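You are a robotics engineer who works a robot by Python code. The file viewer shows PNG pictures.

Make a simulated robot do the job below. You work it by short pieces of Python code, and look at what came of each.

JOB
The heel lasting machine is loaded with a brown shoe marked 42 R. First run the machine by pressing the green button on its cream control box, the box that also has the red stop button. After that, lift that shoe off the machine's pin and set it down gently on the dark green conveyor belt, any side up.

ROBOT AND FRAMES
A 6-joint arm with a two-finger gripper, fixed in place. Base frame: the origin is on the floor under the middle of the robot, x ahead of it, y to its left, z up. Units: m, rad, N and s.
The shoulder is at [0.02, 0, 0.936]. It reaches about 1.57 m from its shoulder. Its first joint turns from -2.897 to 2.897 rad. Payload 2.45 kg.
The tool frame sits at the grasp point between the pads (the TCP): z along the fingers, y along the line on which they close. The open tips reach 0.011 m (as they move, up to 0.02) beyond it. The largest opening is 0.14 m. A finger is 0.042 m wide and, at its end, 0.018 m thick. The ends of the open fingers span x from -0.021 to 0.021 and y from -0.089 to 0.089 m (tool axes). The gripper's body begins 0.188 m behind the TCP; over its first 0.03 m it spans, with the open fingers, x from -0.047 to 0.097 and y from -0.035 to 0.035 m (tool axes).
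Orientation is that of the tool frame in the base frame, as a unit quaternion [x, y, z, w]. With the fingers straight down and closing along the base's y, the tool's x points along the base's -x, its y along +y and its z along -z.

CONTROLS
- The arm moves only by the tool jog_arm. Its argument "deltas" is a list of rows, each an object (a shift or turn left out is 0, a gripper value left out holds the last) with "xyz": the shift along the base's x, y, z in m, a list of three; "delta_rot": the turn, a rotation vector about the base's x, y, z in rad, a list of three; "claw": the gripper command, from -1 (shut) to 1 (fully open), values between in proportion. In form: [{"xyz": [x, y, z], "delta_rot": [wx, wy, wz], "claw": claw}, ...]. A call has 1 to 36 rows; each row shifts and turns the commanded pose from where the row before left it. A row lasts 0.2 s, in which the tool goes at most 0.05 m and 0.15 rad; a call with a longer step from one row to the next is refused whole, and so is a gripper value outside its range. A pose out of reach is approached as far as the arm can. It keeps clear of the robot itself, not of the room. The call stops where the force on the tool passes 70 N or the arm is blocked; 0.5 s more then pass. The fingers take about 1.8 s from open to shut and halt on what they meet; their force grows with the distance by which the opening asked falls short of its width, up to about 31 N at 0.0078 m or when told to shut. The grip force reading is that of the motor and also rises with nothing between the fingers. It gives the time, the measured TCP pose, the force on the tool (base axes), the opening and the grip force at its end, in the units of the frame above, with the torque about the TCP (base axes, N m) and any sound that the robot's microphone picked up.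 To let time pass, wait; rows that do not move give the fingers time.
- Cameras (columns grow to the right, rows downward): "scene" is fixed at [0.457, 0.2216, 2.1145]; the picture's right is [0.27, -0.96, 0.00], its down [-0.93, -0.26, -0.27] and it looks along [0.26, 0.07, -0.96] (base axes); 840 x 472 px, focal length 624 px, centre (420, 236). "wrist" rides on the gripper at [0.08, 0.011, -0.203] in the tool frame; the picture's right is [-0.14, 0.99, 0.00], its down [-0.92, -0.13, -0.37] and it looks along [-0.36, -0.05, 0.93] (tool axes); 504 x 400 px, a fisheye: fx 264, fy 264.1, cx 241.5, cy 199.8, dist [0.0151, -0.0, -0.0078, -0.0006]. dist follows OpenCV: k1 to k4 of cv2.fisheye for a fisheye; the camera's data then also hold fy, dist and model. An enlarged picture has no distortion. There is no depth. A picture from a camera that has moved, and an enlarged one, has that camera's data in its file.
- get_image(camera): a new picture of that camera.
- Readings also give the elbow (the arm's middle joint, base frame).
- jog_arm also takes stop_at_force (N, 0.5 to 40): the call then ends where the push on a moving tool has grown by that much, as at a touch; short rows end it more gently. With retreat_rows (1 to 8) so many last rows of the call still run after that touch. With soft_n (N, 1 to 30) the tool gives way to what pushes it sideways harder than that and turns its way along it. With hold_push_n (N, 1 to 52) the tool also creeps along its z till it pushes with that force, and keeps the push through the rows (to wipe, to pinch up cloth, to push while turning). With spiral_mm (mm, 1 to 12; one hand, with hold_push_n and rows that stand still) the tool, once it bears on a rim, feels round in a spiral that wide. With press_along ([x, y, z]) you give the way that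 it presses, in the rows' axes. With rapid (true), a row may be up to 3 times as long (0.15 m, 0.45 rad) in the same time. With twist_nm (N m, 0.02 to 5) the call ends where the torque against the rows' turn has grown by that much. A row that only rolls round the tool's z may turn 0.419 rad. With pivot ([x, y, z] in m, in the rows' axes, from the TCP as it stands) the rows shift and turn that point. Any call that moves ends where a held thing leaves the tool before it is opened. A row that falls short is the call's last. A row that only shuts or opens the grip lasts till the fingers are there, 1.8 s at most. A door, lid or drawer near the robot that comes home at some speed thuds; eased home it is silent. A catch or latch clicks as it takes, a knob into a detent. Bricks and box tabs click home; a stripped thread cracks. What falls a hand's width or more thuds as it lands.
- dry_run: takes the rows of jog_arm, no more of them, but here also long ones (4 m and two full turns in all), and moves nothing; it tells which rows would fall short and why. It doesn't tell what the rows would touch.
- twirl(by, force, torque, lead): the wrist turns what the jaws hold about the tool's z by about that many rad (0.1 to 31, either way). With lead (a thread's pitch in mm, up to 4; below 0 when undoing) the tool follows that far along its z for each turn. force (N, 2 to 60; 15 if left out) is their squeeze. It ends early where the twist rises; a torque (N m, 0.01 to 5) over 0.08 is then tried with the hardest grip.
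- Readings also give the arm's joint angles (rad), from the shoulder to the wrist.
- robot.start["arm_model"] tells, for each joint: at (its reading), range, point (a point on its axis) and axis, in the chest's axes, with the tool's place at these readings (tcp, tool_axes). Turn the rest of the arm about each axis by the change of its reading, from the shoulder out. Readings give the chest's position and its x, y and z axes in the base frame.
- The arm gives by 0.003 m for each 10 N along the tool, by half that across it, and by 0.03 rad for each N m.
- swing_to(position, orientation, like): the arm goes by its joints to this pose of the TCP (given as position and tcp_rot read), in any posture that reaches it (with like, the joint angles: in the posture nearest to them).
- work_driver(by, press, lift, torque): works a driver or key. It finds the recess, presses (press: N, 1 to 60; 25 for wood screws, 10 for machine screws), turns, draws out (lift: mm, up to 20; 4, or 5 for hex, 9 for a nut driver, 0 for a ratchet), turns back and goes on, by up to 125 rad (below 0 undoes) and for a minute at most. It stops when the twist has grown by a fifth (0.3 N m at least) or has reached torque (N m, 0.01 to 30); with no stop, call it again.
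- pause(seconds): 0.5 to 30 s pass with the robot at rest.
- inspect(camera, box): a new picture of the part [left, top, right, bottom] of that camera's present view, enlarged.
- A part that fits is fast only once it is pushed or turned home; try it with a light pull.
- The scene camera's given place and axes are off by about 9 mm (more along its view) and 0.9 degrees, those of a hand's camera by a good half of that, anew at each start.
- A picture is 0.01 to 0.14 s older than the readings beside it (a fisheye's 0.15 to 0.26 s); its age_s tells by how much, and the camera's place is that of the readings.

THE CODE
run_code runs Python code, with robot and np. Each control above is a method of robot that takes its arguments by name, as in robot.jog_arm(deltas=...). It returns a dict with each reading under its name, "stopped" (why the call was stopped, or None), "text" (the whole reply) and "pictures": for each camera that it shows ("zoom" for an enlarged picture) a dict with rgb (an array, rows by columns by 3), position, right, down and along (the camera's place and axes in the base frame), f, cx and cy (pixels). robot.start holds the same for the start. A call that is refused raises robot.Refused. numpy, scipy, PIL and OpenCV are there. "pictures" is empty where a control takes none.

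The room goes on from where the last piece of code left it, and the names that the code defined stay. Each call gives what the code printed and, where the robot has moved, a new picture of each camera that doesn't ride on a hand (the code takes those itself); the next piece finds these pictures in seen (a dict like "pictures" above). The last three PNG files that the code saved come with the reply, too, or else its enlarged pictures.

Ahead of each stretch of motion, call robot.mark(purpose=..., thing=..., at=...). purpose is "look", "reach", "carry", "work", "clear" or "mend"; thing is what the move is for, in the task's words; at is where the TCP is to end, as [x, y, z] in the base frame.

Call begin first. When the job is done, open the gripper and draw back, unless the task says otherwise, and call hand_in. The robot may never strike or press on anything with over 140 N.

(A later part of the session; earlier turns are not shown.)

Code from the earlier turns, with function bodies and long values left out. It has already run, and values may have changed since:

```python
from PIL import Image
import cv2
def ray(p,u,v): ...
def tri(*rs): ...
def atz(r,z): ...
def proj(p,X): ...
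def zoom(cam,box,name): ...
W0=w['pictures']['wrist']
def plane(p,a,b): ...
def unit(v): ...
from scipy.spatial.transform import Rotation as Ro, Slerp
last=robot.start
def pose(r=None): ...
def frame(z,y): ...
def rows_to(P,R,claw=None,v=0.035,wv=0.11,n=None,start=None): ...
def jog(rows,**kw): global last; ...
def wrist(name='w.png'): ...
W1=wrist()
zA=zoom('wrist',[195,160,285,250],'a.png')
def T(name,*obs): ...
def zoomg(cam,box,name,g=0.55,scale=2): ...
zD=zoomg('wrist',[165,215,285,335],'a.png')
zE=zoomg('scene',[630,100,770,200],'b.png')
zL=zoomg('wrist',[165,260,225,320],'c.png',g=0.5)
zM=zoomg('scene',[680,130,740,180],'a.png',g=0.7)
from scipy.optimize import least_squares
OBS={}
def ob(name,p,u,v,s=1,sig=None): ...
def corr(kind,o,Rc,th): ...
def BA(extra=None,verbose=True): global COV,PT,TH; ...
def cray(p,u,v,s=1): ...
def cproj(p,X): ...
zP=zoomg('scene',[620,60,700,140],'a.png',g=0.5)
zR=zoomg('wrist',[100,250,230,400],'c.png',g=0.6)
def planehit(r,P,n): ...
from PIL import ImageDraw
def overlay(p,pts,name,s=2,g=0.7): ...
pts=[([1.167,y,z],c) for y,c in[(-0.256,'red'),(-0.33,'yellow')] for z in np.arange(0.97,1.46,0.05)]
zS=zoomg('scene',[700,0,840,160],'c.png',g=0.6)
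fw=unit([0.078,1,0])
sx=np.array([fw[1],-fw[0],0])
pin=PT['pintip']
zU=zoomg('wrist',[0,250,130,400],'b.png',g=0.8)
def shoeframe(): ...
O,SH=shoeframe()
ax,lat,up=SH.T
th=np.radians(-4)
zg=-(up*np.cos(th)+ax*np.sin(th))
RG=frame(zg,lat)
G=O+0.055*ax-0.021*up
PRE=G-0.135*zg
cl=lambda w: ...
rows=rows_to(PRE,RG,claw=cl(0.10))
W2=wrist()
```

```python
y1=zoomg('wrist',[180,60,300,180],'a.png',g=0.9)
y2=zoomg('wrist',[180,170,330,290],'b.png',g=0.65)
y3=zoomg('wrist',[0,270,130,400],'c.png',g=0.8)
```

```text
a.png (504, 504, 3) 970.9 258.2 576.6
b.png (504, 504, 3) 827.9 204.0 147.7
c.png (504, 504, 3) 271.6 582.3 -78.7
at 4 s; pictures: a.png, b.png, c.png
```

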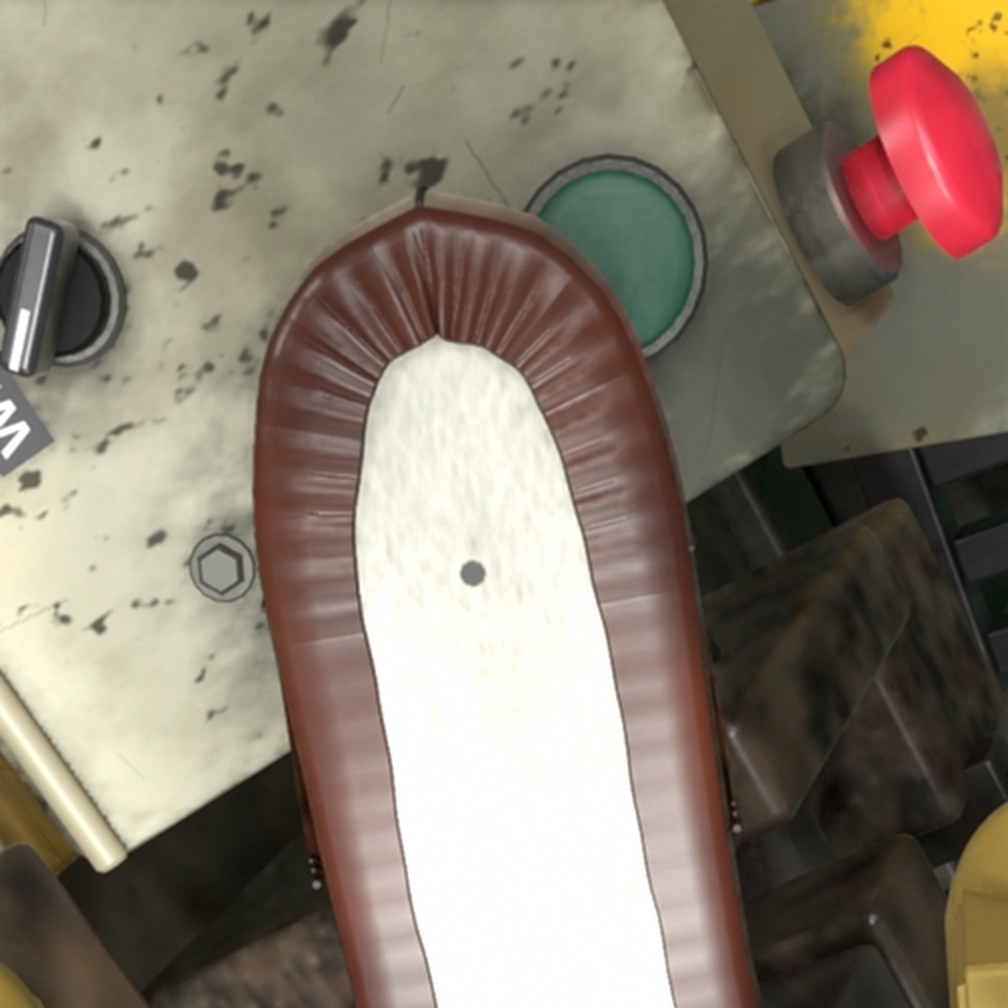

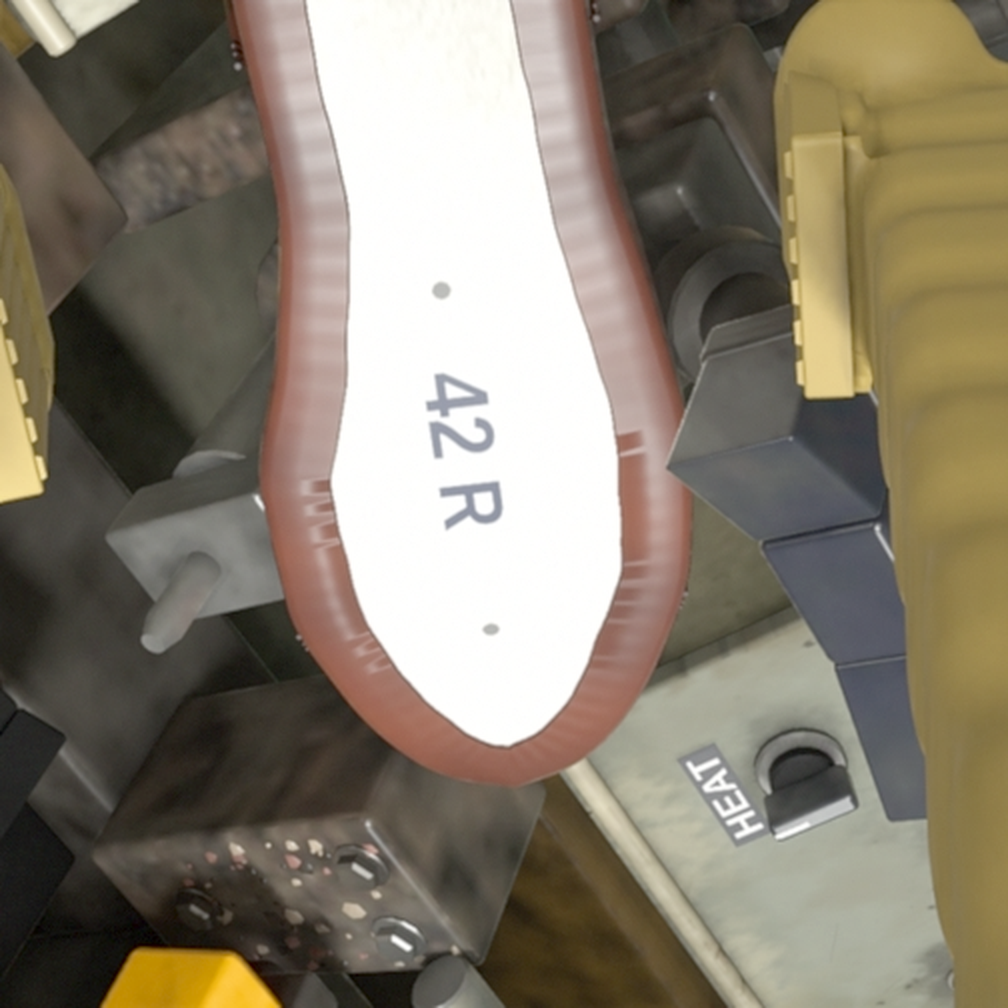

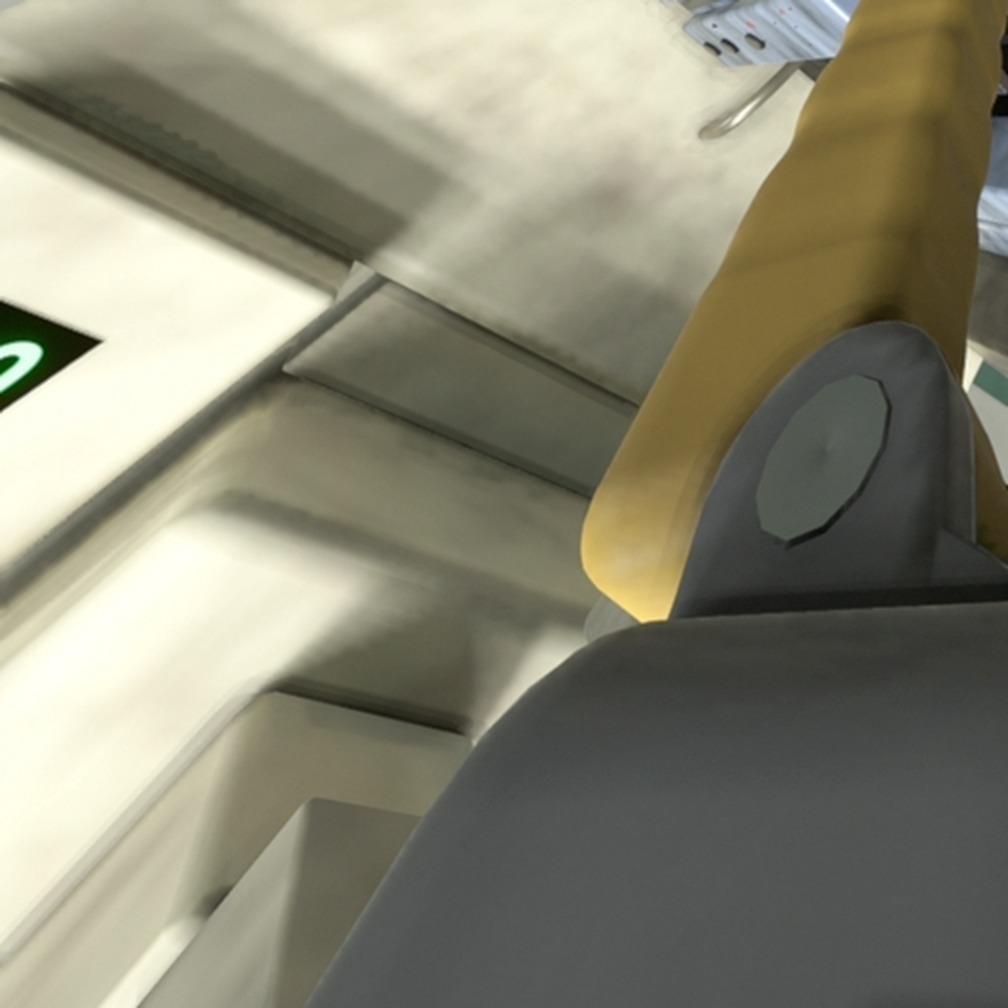

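```python
for n,l in {
'tackH':[(y1,472,573,2)],'seamT':[(y1,421,205,2)],'btn':[(y1,612,259,2)],'boxbolt':[(y1,221,568,2)],
'tackM':[(y2,441,290,2),(zP,1020,924,2)],'tackT':[(y2,490,629,2),(zP,1342,565,2)],'pintip':[(y2,152,644,2)],'blkA':[(y2,259,500,2)],'blkB':[(y2,108,538,2)],
'trNearY-':[(y2,669,467,2)],'trNearY+':[(y2,792,439,2)],'trM3':[(y2,835,665,2)],'trBase2':[(y2,701,357,2)],'heatH':[(y2,738,845,2)],
'inToe':[(y2,508,746,2),(zP,1494,418,2),(zL,838,755,2)],
'stL':[(y1,317,884,2),(zM,150,667,2)],'stR':[(y1,737,828,2),(zE,311,469,2),(zD,641,267,2)],
'capL':[(y2,301,641,2),(zL,562,564,2),(zP,1563,683,2)],'capR':[(y2,684,598,2),(zP,1110,473,2)],
'inHeel':[(y1,437,335,2),(zA,175,296)],
'bolt2':[(y2,359,863,2),(zL,558,884,2),(zS,1120,542,2)],
'bolt3':[(y2,399,936,2),(zD,313,858,2),(zS,1152,481,2)],
'blackbtn':[(W2,438,66,2)],
}.items():
    for o in l: ob(n,*o)
def BA(extra=None,show=None):
    global TH,PT,VW
    names=[n for n in OBS if len({tuple(np.round(o[1],3)) for o in OBS[n]})>1]
    views=sorted({tuple(np.round(o[1],4)) for n in names for o in OBS[n] if o[0]=='w'}); vi={v:i for i,v in enumerate(views)}
    nb=12+6*len(views)
    x0=np.concatenate([np.zeros(nb)]+[tri(*[(o[1],o[2]@o[3]) for o in OBS[n]])[0] for n in names])
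    pri=np.r_[[.005,.005,.008,.009,.009,.009,.003,.003,.004,.005,.005,.005],[.0004]*3*0,np.tile([.0004]*3+[.001]*3,len(views))]
    flat=[(i,o) for i,n in enumerate(names) for o in OBS[n]]
    pi=np.array([i for i,o in flat]); oo=np.array([o[1] for i,o in flat]); RR=np.array([o[2] for i,o in flat]); dc=np.array([o[3] for i,o in flat]); sg=np.array([o[4] for i,o in flat])
    isw=np.array([o[0]=='w' for i,o in flat]); vv=np.array([vi.get(tuple(np.round(o[1],4)),0) for i,o in flat])
    def res(x,det=False):
        E=np.where(isw[:,None],x[6:12]+x[12:nb].reshape(-1,6)[vv],x[:6])
        X=x[nb:].reshape(-1,3)
        c=np.einsum('nji,nj->ni',RR,X[pi]-oo)-E[:,:3]
        c=Ro.from_rotvec(-E[:,3:]).apply(c); c/=np.linalg.norm(c,axis=1)[:,None]
        r=(c-dc)/sg[:,None]
        if det: return np.linalg.norm(r,axis=1)
        out=[x[:nb]/pri,r.ravel()]
        if extra: out.append(extra(x[:12],dict(zip(names,X))))
        return np.concatenate(out)
    s=least_squares(res,x0,loss='soft_l1',f_scale=2,x_scale=0.01)
    TH=s.x[:12];PT=dict(zip(names,s.x[nb:].reshape(-1,3))); VW={v:s.x[12+6*i:18+6*i] for v,i in vi.items()}
    sd=np.sqrt(np.diag(np.linalg.inv(s.jac.T@s.jac))); D=res(s.x,True)
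    print('TH',TH,'\nsd',sd[:12],'cost',s.cost)
    for i,n in enumerate(names):
        if show is None or n in show or D[pi==i].max()>3: print(n,PT[n],sd[nb+3*i:nb+3+3*i],np.round(D[pi==i],1))
BA()
O,SH=shoeframe(); ax,lat,up=SH.T; print(SH.T)
for k in PT:
    if k.startswith(('seam','tack','E','tr','blk','btn','in','st','cap')): print(k,SH.T@(PT[k]-O))
```

```text
TH [ 0.0052 -0.0006 -0.0031  0.0077  0.0032  0.0059  0.0017 -0.0008  0.0005
 -0.0021  0.0029  0.    ] 
sd [0.0038 0.0036 0.0042 0.0032 0.0033 0.0027 0.0025 0.0024 0.0021 0.0024
 0.0032 0.0031] cost 25.11723230819475
tackH [ 1.0449 -0.1055  0.9193] [0.0027 0.0025 0.0029] [0.7 0.6 0.7 0.2 0.3 0.1]
seamT [ 0.9992 -0.0806  0.9155] [0.0026 0.0024 0.0029] [0.8 1.7 0.7 0.5]
seamB [ 0.9971 -0.1051  0.8614] [0.0028 0.0026 0.0034] [0.8 0.6 0.1]
E [ 1.0014 -0.1245  0.8349] [0.0028 0.0026 0.0036] [0.6 0.8 0.4]
btn [ 1.0188 -0.093   0.8351] [0.0028 0.0026 0.0032] [1.1 1.6 1.1]
rodbolt [ 1.2612 -0.1051  0.6076] [0.0053 0.0038 0.0067] [0.4 0.7 0.8]
tackM [ 1.1328 -0.1493  0.9341] [0.0028 0.0026 0.0031] [0.2 0.4 0.1 0.3]
tackT [ 1.2119 -0.1911  0.9426] [0.003  0.0028 0.0031] [0.  0.2 0.1 0.2]
pintip [ 1.1712 -0.2552  0.9684] [0.0028 0.0028 0.0031] [0.1 0.3 0.3]
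blkA [ 1.1601 -0.2266  0.9389] [0.0028 0.0028 0.0032] [1.  0.7 1.5]
blkB [ 1.1549 -0.278   0.9397] [0.0028 0.0028 0.0032] [0.6 0.1 0.6]
blackbtn [ 0.9237 -0.0903  0.8243] [0.0028 0.0028 0.0039] [0.2 0.1 0.2]
boxbolt [ 1.0194 -0.1849  0.8601] [0.0027 0.0025 0.0032] [0.6 0.3 0.3]
red [ 1.0402 -0.0509  0.7614] [0.0034 0.0031 0.0046] [0.4 0.4]
pump [ 1.3531 -0.1263  0.8333] [0.0051 0.0038 0.0048] [0.5 0.3]
LtackT [0.8436 0.3893 0.7456] [0.0038 0.0038 0.0067] [0.2 0.5]
LtackM [0.7601 0.4034 0.7751] [0.0035 0.0038 0.0057] [0.1 0.4]
ledgeR [0.8484 0.3173 0.6981] [0.0039 0.0036 0.008 ] [0.  0.1]
ledgeL [0.8486 0.5162 0.6982] [0.004  0.0044 0.0065] [0.  0.2 0.4]
pivot [0.9424 0.3689 0.7161] [0.0045 0.0041 0.0094] [0.  0.1]
fl1 [1.1707 0.4129 0.6963] [0.0059 0.0046 0.0088] [0.3 0.4]
fl2 [1.271  0.4442 0.7064] [0.0064 0.0048 0.0081] [0.3 0.3]
fl3 [1.3954 0.4244 0.7046] [0.0073 0.0047 0.0081] [0.1 0.1]
fl4 [1.2952 0.3444 0.7071] [0.0072 0.0043 0.0093] [0. 0.]
spot [1.2282 0.4438 0.7028] [0.0061 0.0048 0.0082] [0.4 0.4]
hole39 [1.3188 0.7324 0.783 ] [0.0105 0.0074 0.0147] [0.1 1.1]
hole41 [0.7522 0.9416 0.7723] [0.0052 0.0087 0.0129] [0.2 2.7]
trNearY+ [ 1.1474 -0.0592  1.0068] [0.0029 0.0026 0.003 ] [0.7 0.5 0.6]
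trNearY- [ 1.1453 -0.0792  1.0072] [0.0028 0.0026 0.003 ] [0.3 0.2 0.2]
trFarY+ [ 1.2262 -0.0651  1.0066] [0.0032 0.0027 0.003 ] [0.6 0.4]
trFarY- [ 1.2233 -0.0849  1.008 ] [0.0031 0.0027 0.003 ] [0.3 0.3]
trM1 [ 1.1731 -0.0612  0.9965] [0.0031 0.0027 0.003 ] [0.1 0.1]
trM2 [ 1.2001 -0.0632  0.996 ] [0.0031 0.0027 0.003 ] [0.4 0.3]
trM3 [ 1.1983 -0.0827  0.9971] [0.0031 0.0027 0.003 ] [0.2 0.8 0.5]
trBase [ 1.1473 -0.0571  0.9787] [0.003  0.0027 0.0031] [0.1 0.1]
trBase2 [ 1.1447 -0.0803  0.9791] [0.0029 0.0026 0.003 ] [0.4 0.5 0.6]
heatH [ 1.3689 -0.2379  0.8686] [0.0039 0.0034 0.0038] [0.2 0.6 0.8]
inToe [ 1.2496 -0.2143  0.9397] [0.0032 0.003  0.0032] [0.4 0.7 0.2]
stL [ 1.0707 -0.1541  0.9365] [0.0026 0.0026 0.0031] [0.1 0.2]
stR [ 1.1038 -0.0974  0.9094] [0.0028 0.0026 0.0032] [0.1 0.1 0.1]
capL [ 1.1893 -0.2257  0.9586] [0.0029 0.0028 0.0031] [0.1 0.2 0.1]
capR [ 1.2315 -0.1545  0.924 ] [0.0034 0.003  0.0037] [0.2 0.3]
inHeel [ 1.0145 -0.0881  0.9181] [0.0026 0.0025 0.003 ] [1.1 1.4]
bolt2 [ 1.2607 -0.2649  0.9594] [0.0032 0.0031 0.0033] [1.6 1.  0.7]
bolt3 [ 1.288  -0.273   0.9596] [0.0033 0.0032 0.0033] [1.1 1.3 0.2]
[[ 0.8832 -0.4525  0.1231]
 [ 0.4631  0.8004 -0.3806]
 [ 0.0737  0.3932  0.9165]]
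tackH [0. 0. 0.]
seamT [-0.052   0.0003  0.0029]
seamB [-0.0494  0.0003 -0.0564]
E [-0.0402 -0.0031 -0.0881]
btn [-0.039   0.03   -0.0742]
tackM [0.0993 0.     0.0028]
tackT [ 0.1891 -0.     -0.    ]
blkA [ 0.159  -0.051  -0.0212]
blkB [ 0.1777 -0.0948 -0.041 ]
trNearY+ [0.0804 0.0513 0.106 ]
trNearY- [0.0876 0.0341 0.0983]
trFarY+ [0.1527 0.0831 0.1093]
trFarY- [0.1592 0.0654 0.1025]
trM1 [0.1027 0.0655 0.0976]
trM2 [0.1274 0.0766 0.0983]
trM3 [0.1348 0.0597 0.0916]
trBase [0.0759 0.0636 0.081 ]
trBase2 [0.0842 0.0437 0.0721]
inToe [ 0.2326  0.     -0.009 ]
stL [ 0.047  -0.0334 -0.0015]
stR [ 0.0472  0.0375 -0.0015]
capL [ 0.1868 -0.0442 -0.0007]
capR [ 0.1876  0.0454 -0.0012]
inHeel [-0.0349  0.0004  0.0035]
at 4 s; pictures: none, as the robot has not moved
```

```python
th=np.radians(-5)
zg=-(up*np.cos(th)+ax*np.sin(th)); RG=frame(zg,lat)
G=O+0.053*ax+0.0025*lat-0.019*up
print(G, SH.T@(pose()[0]-O))
robot.mark(purpose='mend',thing='brown shoe 42 R, gripped to seat it on the pin',at=G.tolist())
jog(rows_to(G,RG,v=0.022))
W3=wrist('a.png')
print(SH.T@(pose()[0]-O))
```

```text
[ 1.0914 -0.135   0.9075] [ 0.0452 -0.0012  0.1181]
{'stopped': None, 'clock': 6.4, 'position': [1.0915, -0.1378, 0.9086], 'tcp_rot': [0.233, 0.948, -0.211, 0.054], 'wrist_force': [0.3, 0.0, -0.9], 'wrist_torque': [0.01, -0.02, 0.0], 'width': 0.1003, 'finger_force': 0.1}
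[ 0.0545 -0.0002 -0.0191]
at 6 s; pictures: scene, a.png
```

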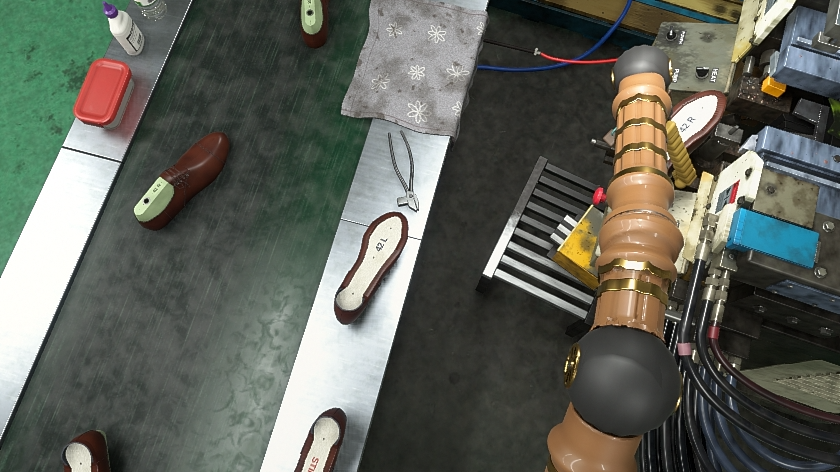

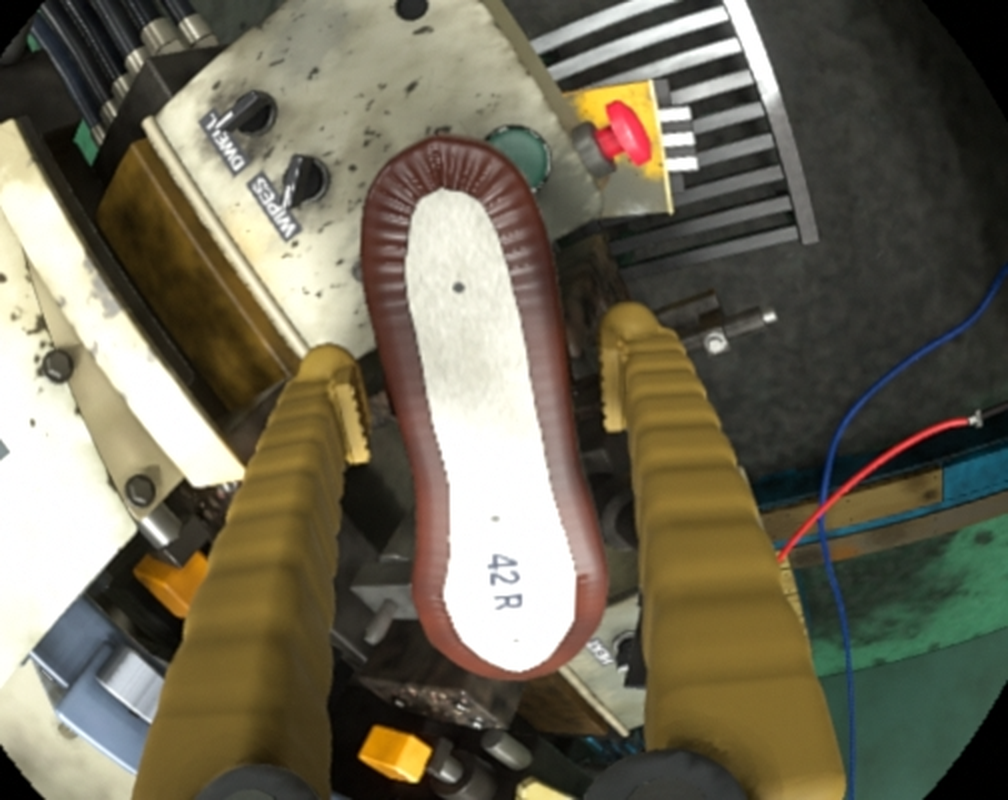

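```python
x1=zoomg('wrist',[160,55,310,205],'a.png',g=0.8)
x2=zoomg('wrist',[170,225,320,375],'b.png',g=0.8)
```

```text
a.png (504, 504, 3) 775.2 275.0 487.9
b.png (504, 504, 3) 711.7 239.6 -68.2
at 6 s; pictures: a.png, b.png
```

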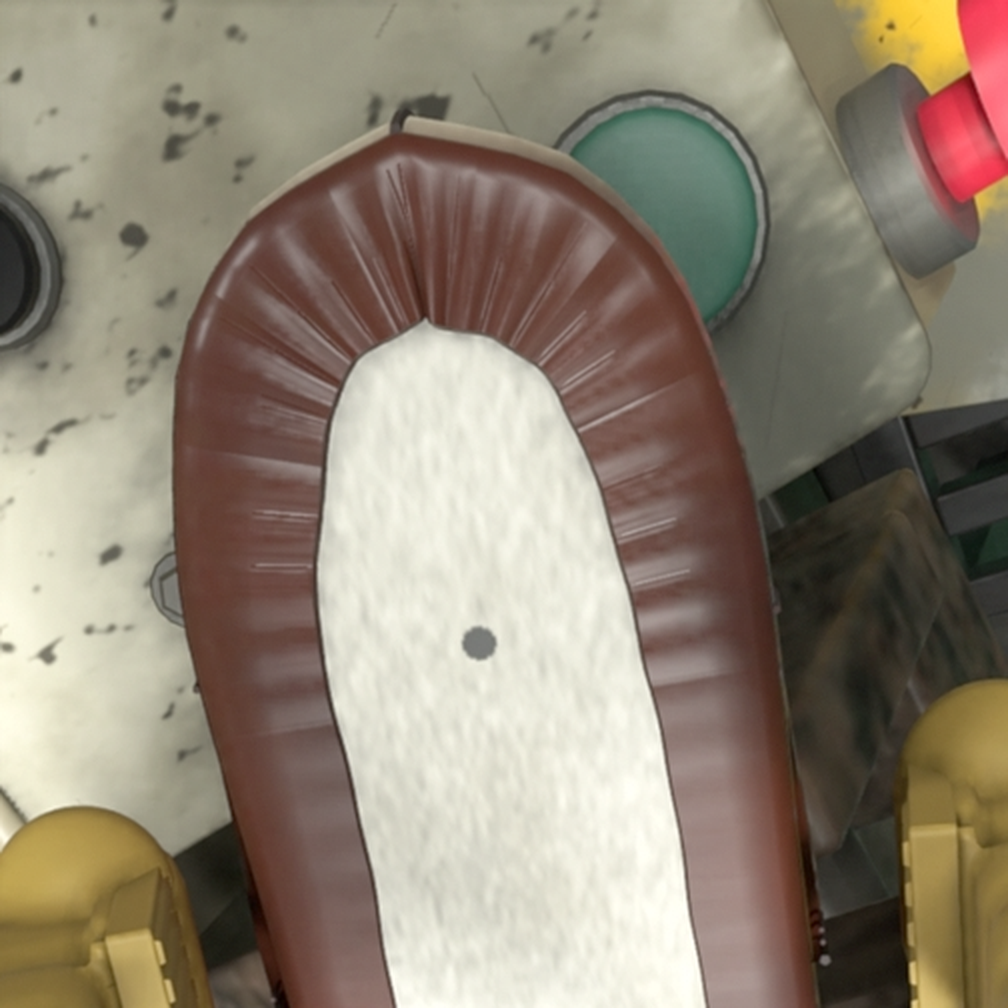

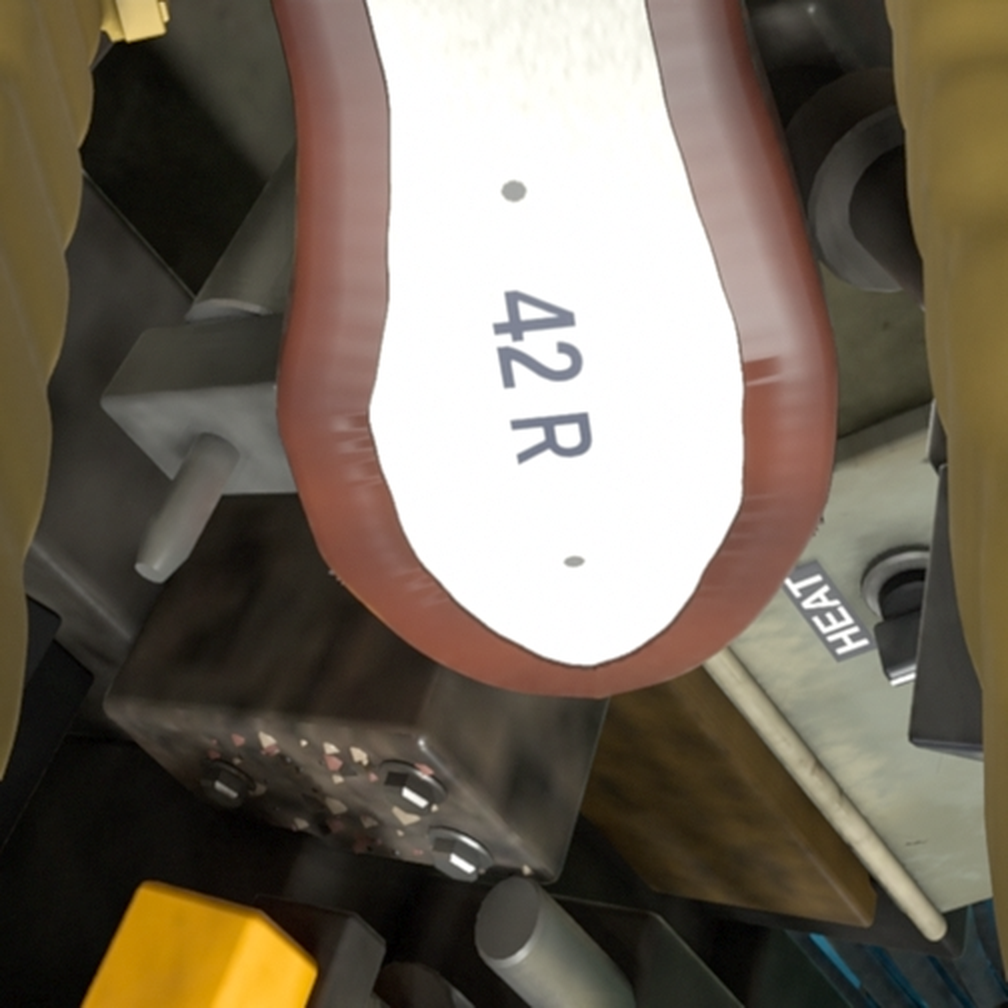

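```python
for n,l in {
'tackH':[(x1,479,643,2)],'inHeel':[(x1,426,318,2)],'seamT':[(x1,398,131,2)],'btn':[(x1,660,217,2)],'stR':[(x1,825,960,2)],
'tackM':[(x2,514,190,2)],'tackT':[(x2,574,561,2)],'pintip':[(x2,150,573,2)],'blkB':[(x2,104,401,2)],'capL':[(x2,334,574,2)],'capR':[(x2,821,522,2)],'inToe':[(x2,592,666,2)],
'heatH':[(x2,839,661,2)],'bolt3':[(x2,459,853,2)],
}.items():
    for o in l: ob(n,*o)
BA(show=['pintip','btn','tackH','blkB','trM3'])
O,SH=shoeframe(); ax,lat,up=SH.T
MODEL={k:SH.T@(PT[k]-O) for k in PT if k.startswith(('seam','tack','in','st','cap'))}
for k,v in MODEL.items(): print(k,v)
def path(wps,v=0.035,wv=0.11,start=None,ease=True,claws=None):
    # wps: list of (P,R); smooth polyline, evenly timed
    p0,r0=start or pose()
    Ps=[np.array(p0)]+[np.array(w[0],float) for w in wps]; Rs=[r0]+[w[1] for w in wps]
    seg=[max(np.linalg.norm(Ps[i+1]-Ps[i])/(v[i] if np.ndim(v) else v),(Rs[i+1]*Rs[i].inv()).magnitude()/wv,1e-3) for i in range(len(wps))]
    t=np.r_[0,np.cumsum(seg)]; n=int(np.ceil(t[-1]))+(1 if ease else 0)
    w=np.ones(n)
    if ease and n>2: w[0]=w[-1]=0.5
    ts=np.r_[0,np.cumsum(w)]/w.sum()*t[-1]; ts[-1]=t[-1]; ts=np.minimum(ts,t[-1])
    Pi=np.array([np.interp(ts,t,[p[k] for p in Ps]) for k in range(3)]).T; Ri=Slerp(t,Ro.concatenate(Rs))(ts)
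    rows=[{'xyz':(Pi[i+1]-Pi[i]).tolist(),'delta_rot':(Ri[i+1]*Ri[i].inv()).as_rotvec().tolist()} for i in range(n)]
    if claws is not None:
        for i,r in enumerate(rows):
            c=claws[min(np.searchsorted(t,ts[i+1]-1e-9)-1,len(claws)-1)]
            if c is not None: r['claw']=c
    return rows
jog([{'claw':-1}])
W4=wrist('a.png')
```

```text
TH [ 0.0045 -0.     -0.0051  0.0088  0.0027  0.0072  0.0026 -0.0007  0.0005
 -0.0023  0.0035  0.001 ] 
sd [0.0035 0.0035 0.0036 0.0028 0.0029 0.0025 0.0025 0.0024 0.0021 0.002
 0.0025 0.003 ] cost 33.54813330526083
tackH [ 1.046  -0.1053  0.918 ] [0.0025 0.0023 0.0026] [0.6 0.5 0.4 0.3 0.4 0.3 0.4]
btn [ 1.02   -0.0921  0.8337] [0.0026 0.0024 0.0029] [1.5 2.4 0.1 2.6]
pintip [ 1.1725 -0.2556  0.9671] [0.0024 0.0026 0.0025] [0.1 0.2 0.4 0.2]
blkB [ 1.1561 -0.2785  0.9383] [0.0024 0.0026 0.0026] [0.6 0.2 0.7 0.3]
trM3 [ 1.1998 -0.0827  0.9961] [0.0028 0.0026 0.0027] [0.3 0.7 0.4]
tackH [0. 0. 0.]
seamT [-0.0522  0.0003  0.0028]
seamB [-0.0496  0.0003 -0.0565]
tackM [0.0995 0.     0.0028]
tackT [ 0.1897  0.     -0.    ]
inToe [ 0.2329 -0.0001 -0.0085]
stL [ 0.047  -0.0336 -0.0015]
stR [ 0.0472  0.0375 -0.0012]
capL [ 0.1873 -0.0445 -0.0008]
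capR [ 0.1885  0.0458 -0.0016]
inHeel [-0.0351  0.0002  0.0036]
{'stopped': None, 'clock': 8.0, 'position': [1.0911, -0.1378, 0.9083], 'tcp_rot': [0.232, 0.948, -0.212, 0.055], 'wrist_force': [-1.7, -0.4, 1.7], 'wrist_torque': [0.04, -0.1, 0.07], 'width': 0.0717, 'finger_force': 29.8}
at 8 s; pictures: scene, a.png
```

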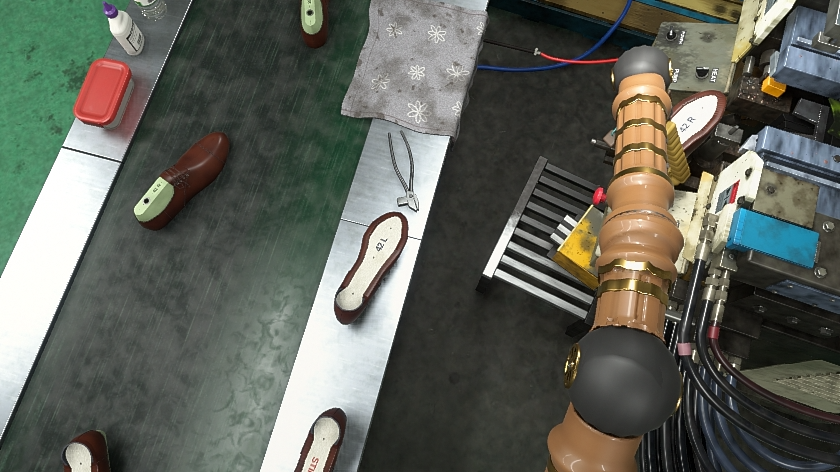

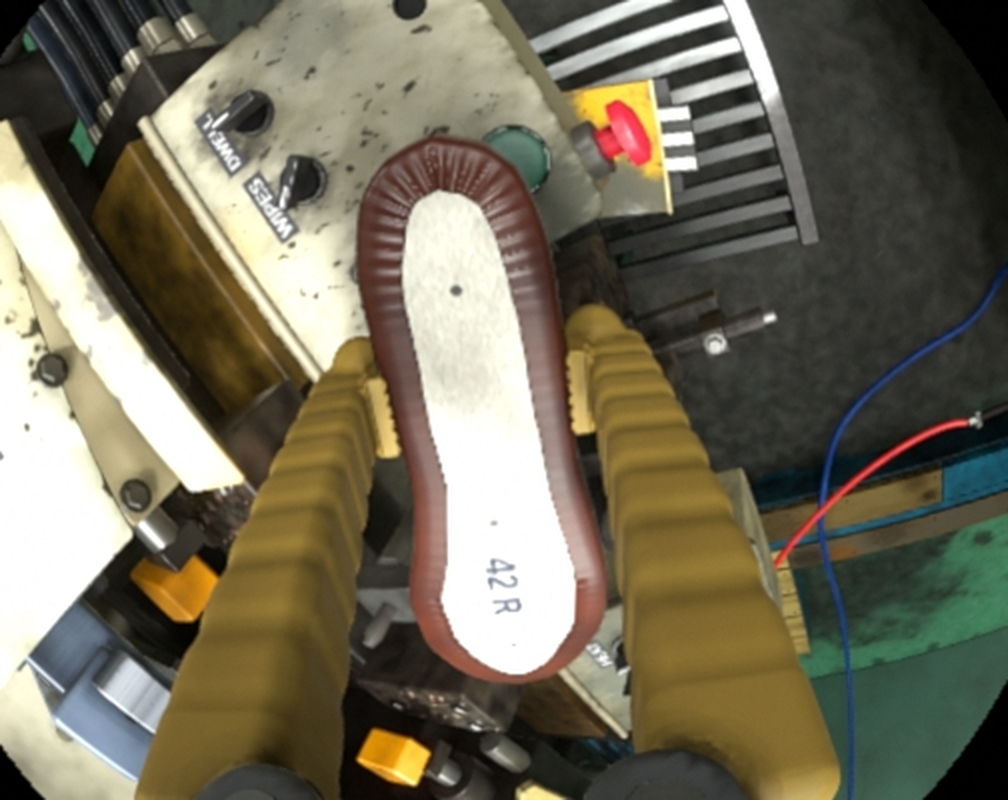

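```python
p0,r0=pose()
wps=[(p0+SH@[-0.003,-0.003,0.025],r0),(p0+SH@[-0.015,-0.024,0.08],r0),(p0+SH@[-0.035,-0.03,0.14],r0),(p0+SH@[-0.06,-0.02,0.205],r0)]
print([w[0] for w in wps])
robot.mark(purpose='mend',thing='brown shoe 42 R, lifted to seat it on the pin',at=wps[-1][0].tolist())
rows=path(wps,v=[0.012,0.025,0.03,0.03])
print(robot.dry_run(deltas=rows)['text'])
jog(rows)
W5=wrist('a.png')
```

```text
[array([ 1.0889, -0.129 ,  0.932 ]), array([ 1.0727, -0.1188,  0.9889]), array([ 1.0567, -0.091 ,  1.0438]), array([ 1.0441, -0.0461,  1.0965])]
every row is in reach
{'stopped': None, 'clock': 10.6, 'position': [1.0454, -0.045, 1.0947], 'tcp_rot': [0.232, 0.948, -0.211, 0.052], 'wrist_force': [0.3, -0.4, -8.8], 'wrist_torque': [0.18, 0.24, -0.02], 'width': 0.0708, 'finger_force': 27.3}
at 11 s; pictures: scene, a.png
```

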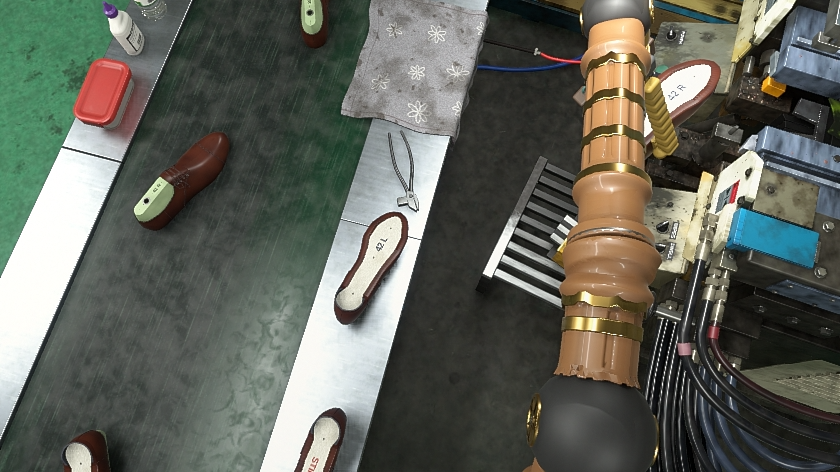

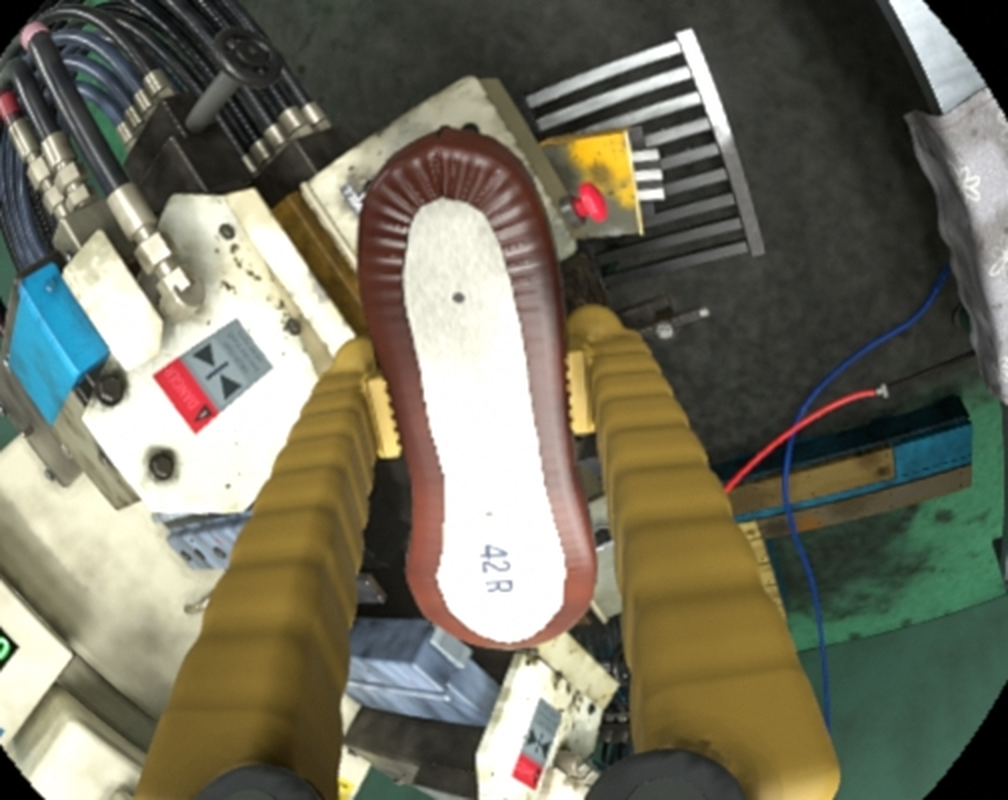

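```python
v1=zoomg('wrist',[160,55,310,205],'a.png',g=0.8)
v2=zoomg('wrist',[170,205,320,355],'b.png',g=0.8)
v3=zoomg('wrist',[0,270,130,400],'c.png',g=0.8)
```

```text
a.png (504, 504, 3) 775.2 275.0 487.9
b.png (504, 504, 3) 757.0 239.4 -15.0
c.png (504, 504, 3) 271.6 582.3 -78.7
at 11 s; pictures: a.png, b.png, c.png
```

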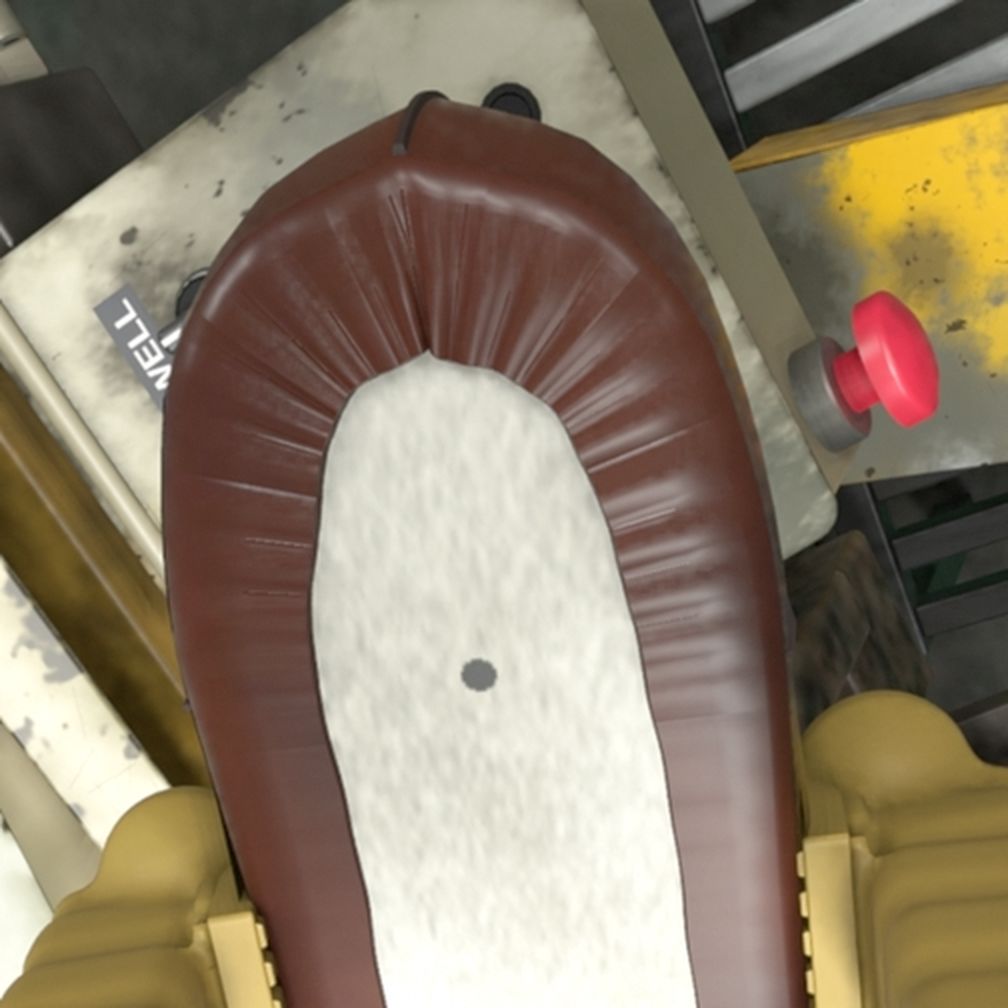

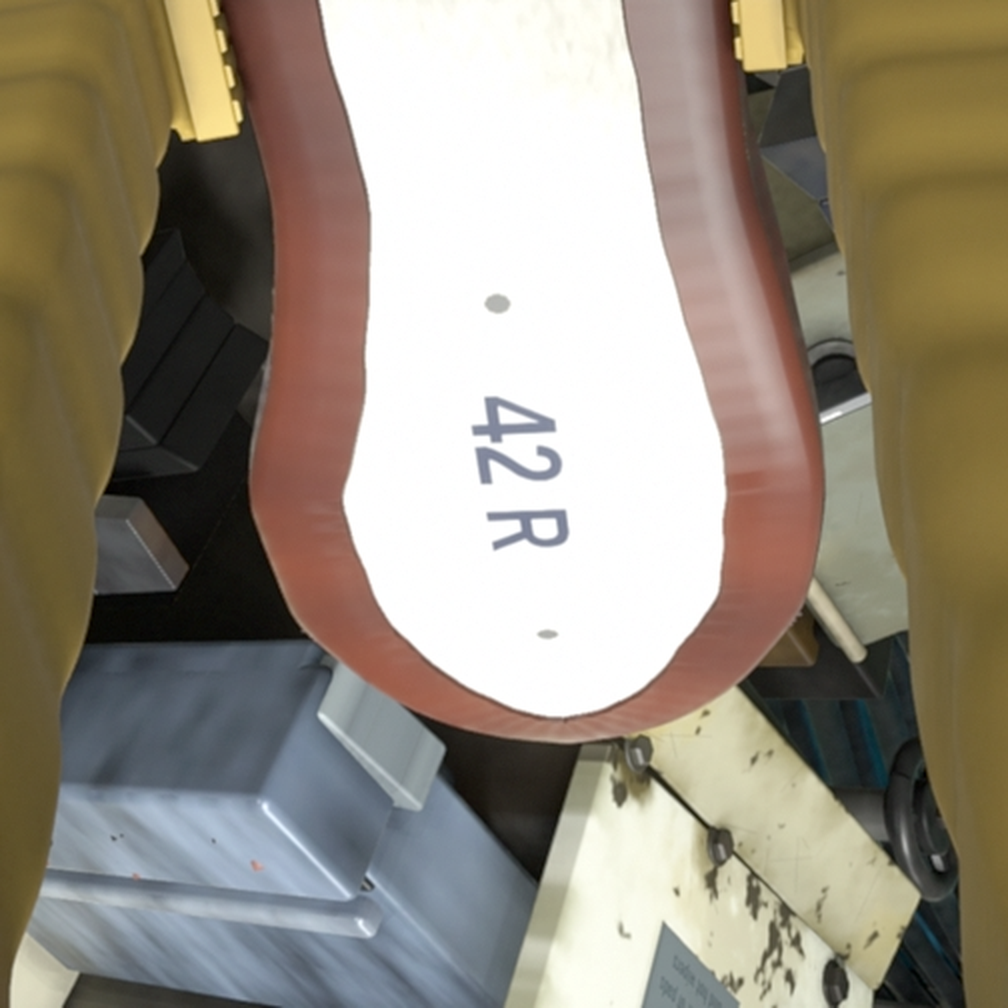

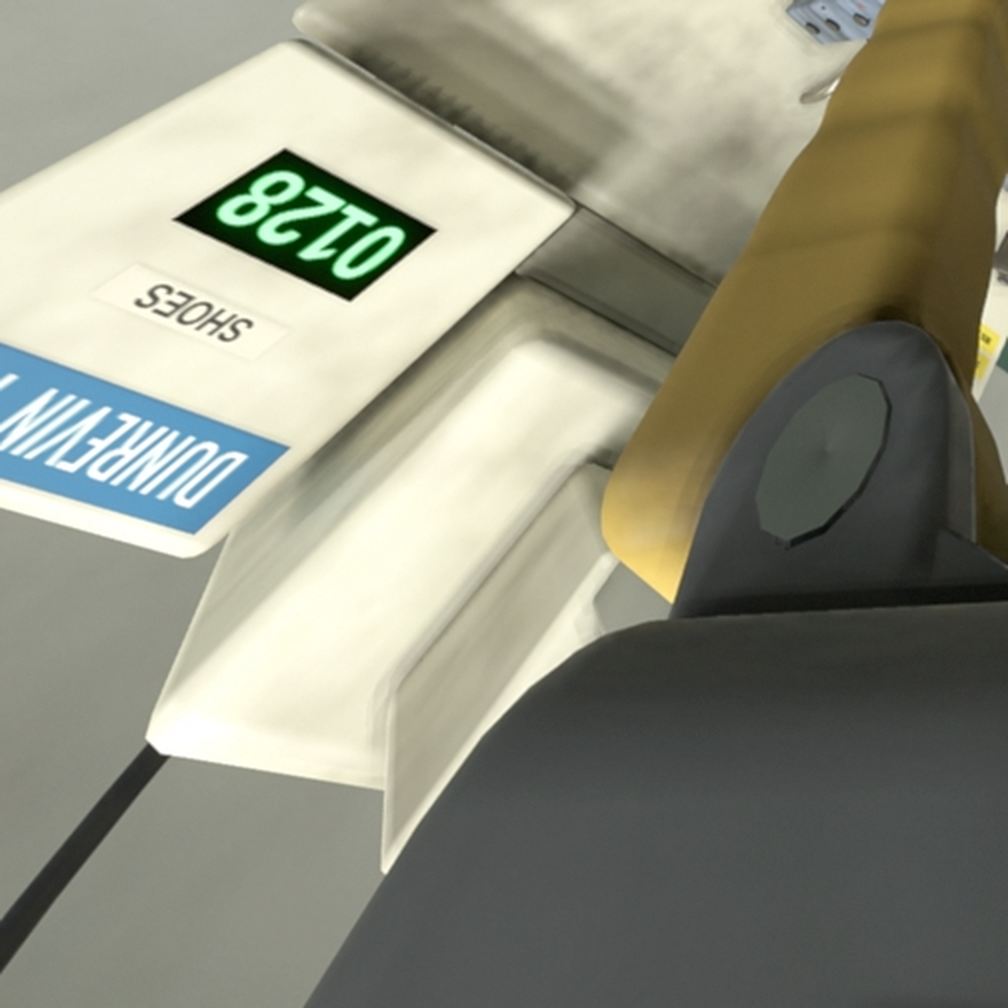

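```python
def pnp(obs,init=None,verbose=True):
    rs=[(MODEL[k] if isinstance(k,str) else np.array(k),cray(p,u,v,s),max(1.0/p['f'],0.0004 if p['position'][2]>2 else 0.0008)) for k,p,u,v,s in obs]
    o0,R0=init
    def res(x):
        R=Ro.from_rotvec(x[3:])*R0
        return np.concatenate([(unit(o0+x[:3]+R.apply(m)-o)-d)/sg for m,(o,d),sg in rs])
    s=least_squares(res,np.zeros(6),x_scale=0.01,loss='soft_l1',f_scale=2)
    o=o0+s.x[:3];R=Ro.from_rotvec(s.x[3:])*R0
    if verbose:
        print('res',np.round(np.linalg.norm(res(s.x).reshape(-1,3),axis=1),1),'sd',np.sqrt(np.diag(np.linalg.inv(s.jac.T@s.jac))))
        p,r=pose(); print('origin',o,'axes\n',R.as_matrix().T); print('TCP in shoe',R.inv().apply(p-o),'tool z in shoe',R.inv().apply(r.apply([0,0,1])),'tool y',R.inv().apply(r.apply([0,1,0])))
    return o,R
p,r=pose()
so,sR=pnp([('tackH',v1,479,675,2),('inHeel',v1,429,350,2),('seamT',v1,401,152,2),('tackM',v2,497,303,2),('tackT',v2,547,634,2),('inToe',v2,564,718,2),('capL',v2,303,633,2)],(p-SH@[0.054,0,-0.019],Ro.from_matrix(SH)))
for n,l in {'dispA':[(zU,385,256,2),(v3,438,230,2),(y3,103,341,2)],'dispB':[(zU,191,231,2),(v3,174,218,2)],'plateLowNear':[(zU,478,458,2),(v3,590,462,2),(y3,268,692,2)],'plateTop':[(zU,327,749,2),(v3,385,872,2)],
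 'bigTop':[(zU,498,573,2),(v3,590,602,2)],'bigTop2':[(zU,498,573,2),(y3,307,800,2)],'dispcorner':[(zU,493,245,2),(v3,574,208,2),(y3,335,298,2)],'headTop':[(zU,124,640,2),(v3,147,741,2)]}.items():
    print(n,tri(*[cray(*o) for o in l]))
r_=robot.pause(seconds=0.5); print(r_['wrist_force'],r_['wrist_torque'])
v2b=zoomg('wrist',[170,205,320,355],'b.png',g=0.8)
print(cv2.phaseCorrelate(v2['rgb'].mean(2)[180:330,200:330],v2b['rgb'].mean(2)[180:330,200:330]))
```

```text
res [0.7 0.5 0.5 0.4 0.4 0.6 1.5] sd [0.0001 0.0004 0.0007 0.011  0.0077 0.0022]
origin [ 1.0015 -0.0106  1.112 ] axes
 [[ 0.8546 -0.5193  0.0053]
 [ 0.493   0.808  -0.3227]
 [ 0.1633  0.2784  0.9465]]
TCP in shoe [ 0.0553 -0.0005 -0.0188] tool z in shoe [ 0.2161 -0.0502 -0.9751] tool y [-0.0244  0.9981 -0.0568]
dispA (array([ 0.9993, -0.4375,  1.2895]), [0.0014933334443893208, 0.0007815015509039281, 0.0008172386652443711])
dispB (array([ 0.9252, -0.4285,  1.3204]), [0.0007952368793293078, 0.0007952368793293738])
plateLowNear (array([ 1.1286, -0.3889,  1.3273]), [0.0008621377812265472, 0.001622022266003765, 0.0007839789712686345])
plateTop (array([ 1.1325, -0.2981,  1.3948]), [0.001052080157345335, 0.0010520801573449335])
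bigTop (array([ 1.131 , -0.285 ,  1.3389]), [0.0006890409351424458, 0.0006890409351420189])
bigTop2 (array([ 1.154 , -0.3353,  1.337 ]), [0.012753874377833702, 0.012753874377833943])
dispcorner (array([ 1.04  , -0.4454,  1.2585]), [0.001387983646419671, 0.0010817995803052408, 0.00031307484376571153])
headTop (array([ 1.0696, -0.3967,  1.4154]), [0.000648946826213568, 0.0006489468262139888])
[0.9, -0.3, -8.2] [0.18, 0.21, 0.0]
b.png (504, 504, 3) 757.0 239.4 -15.0
((0.45812629612090916, -0.41251998309572), 1.006587996789546)
at 11 s; pictures: scene, b.png
```

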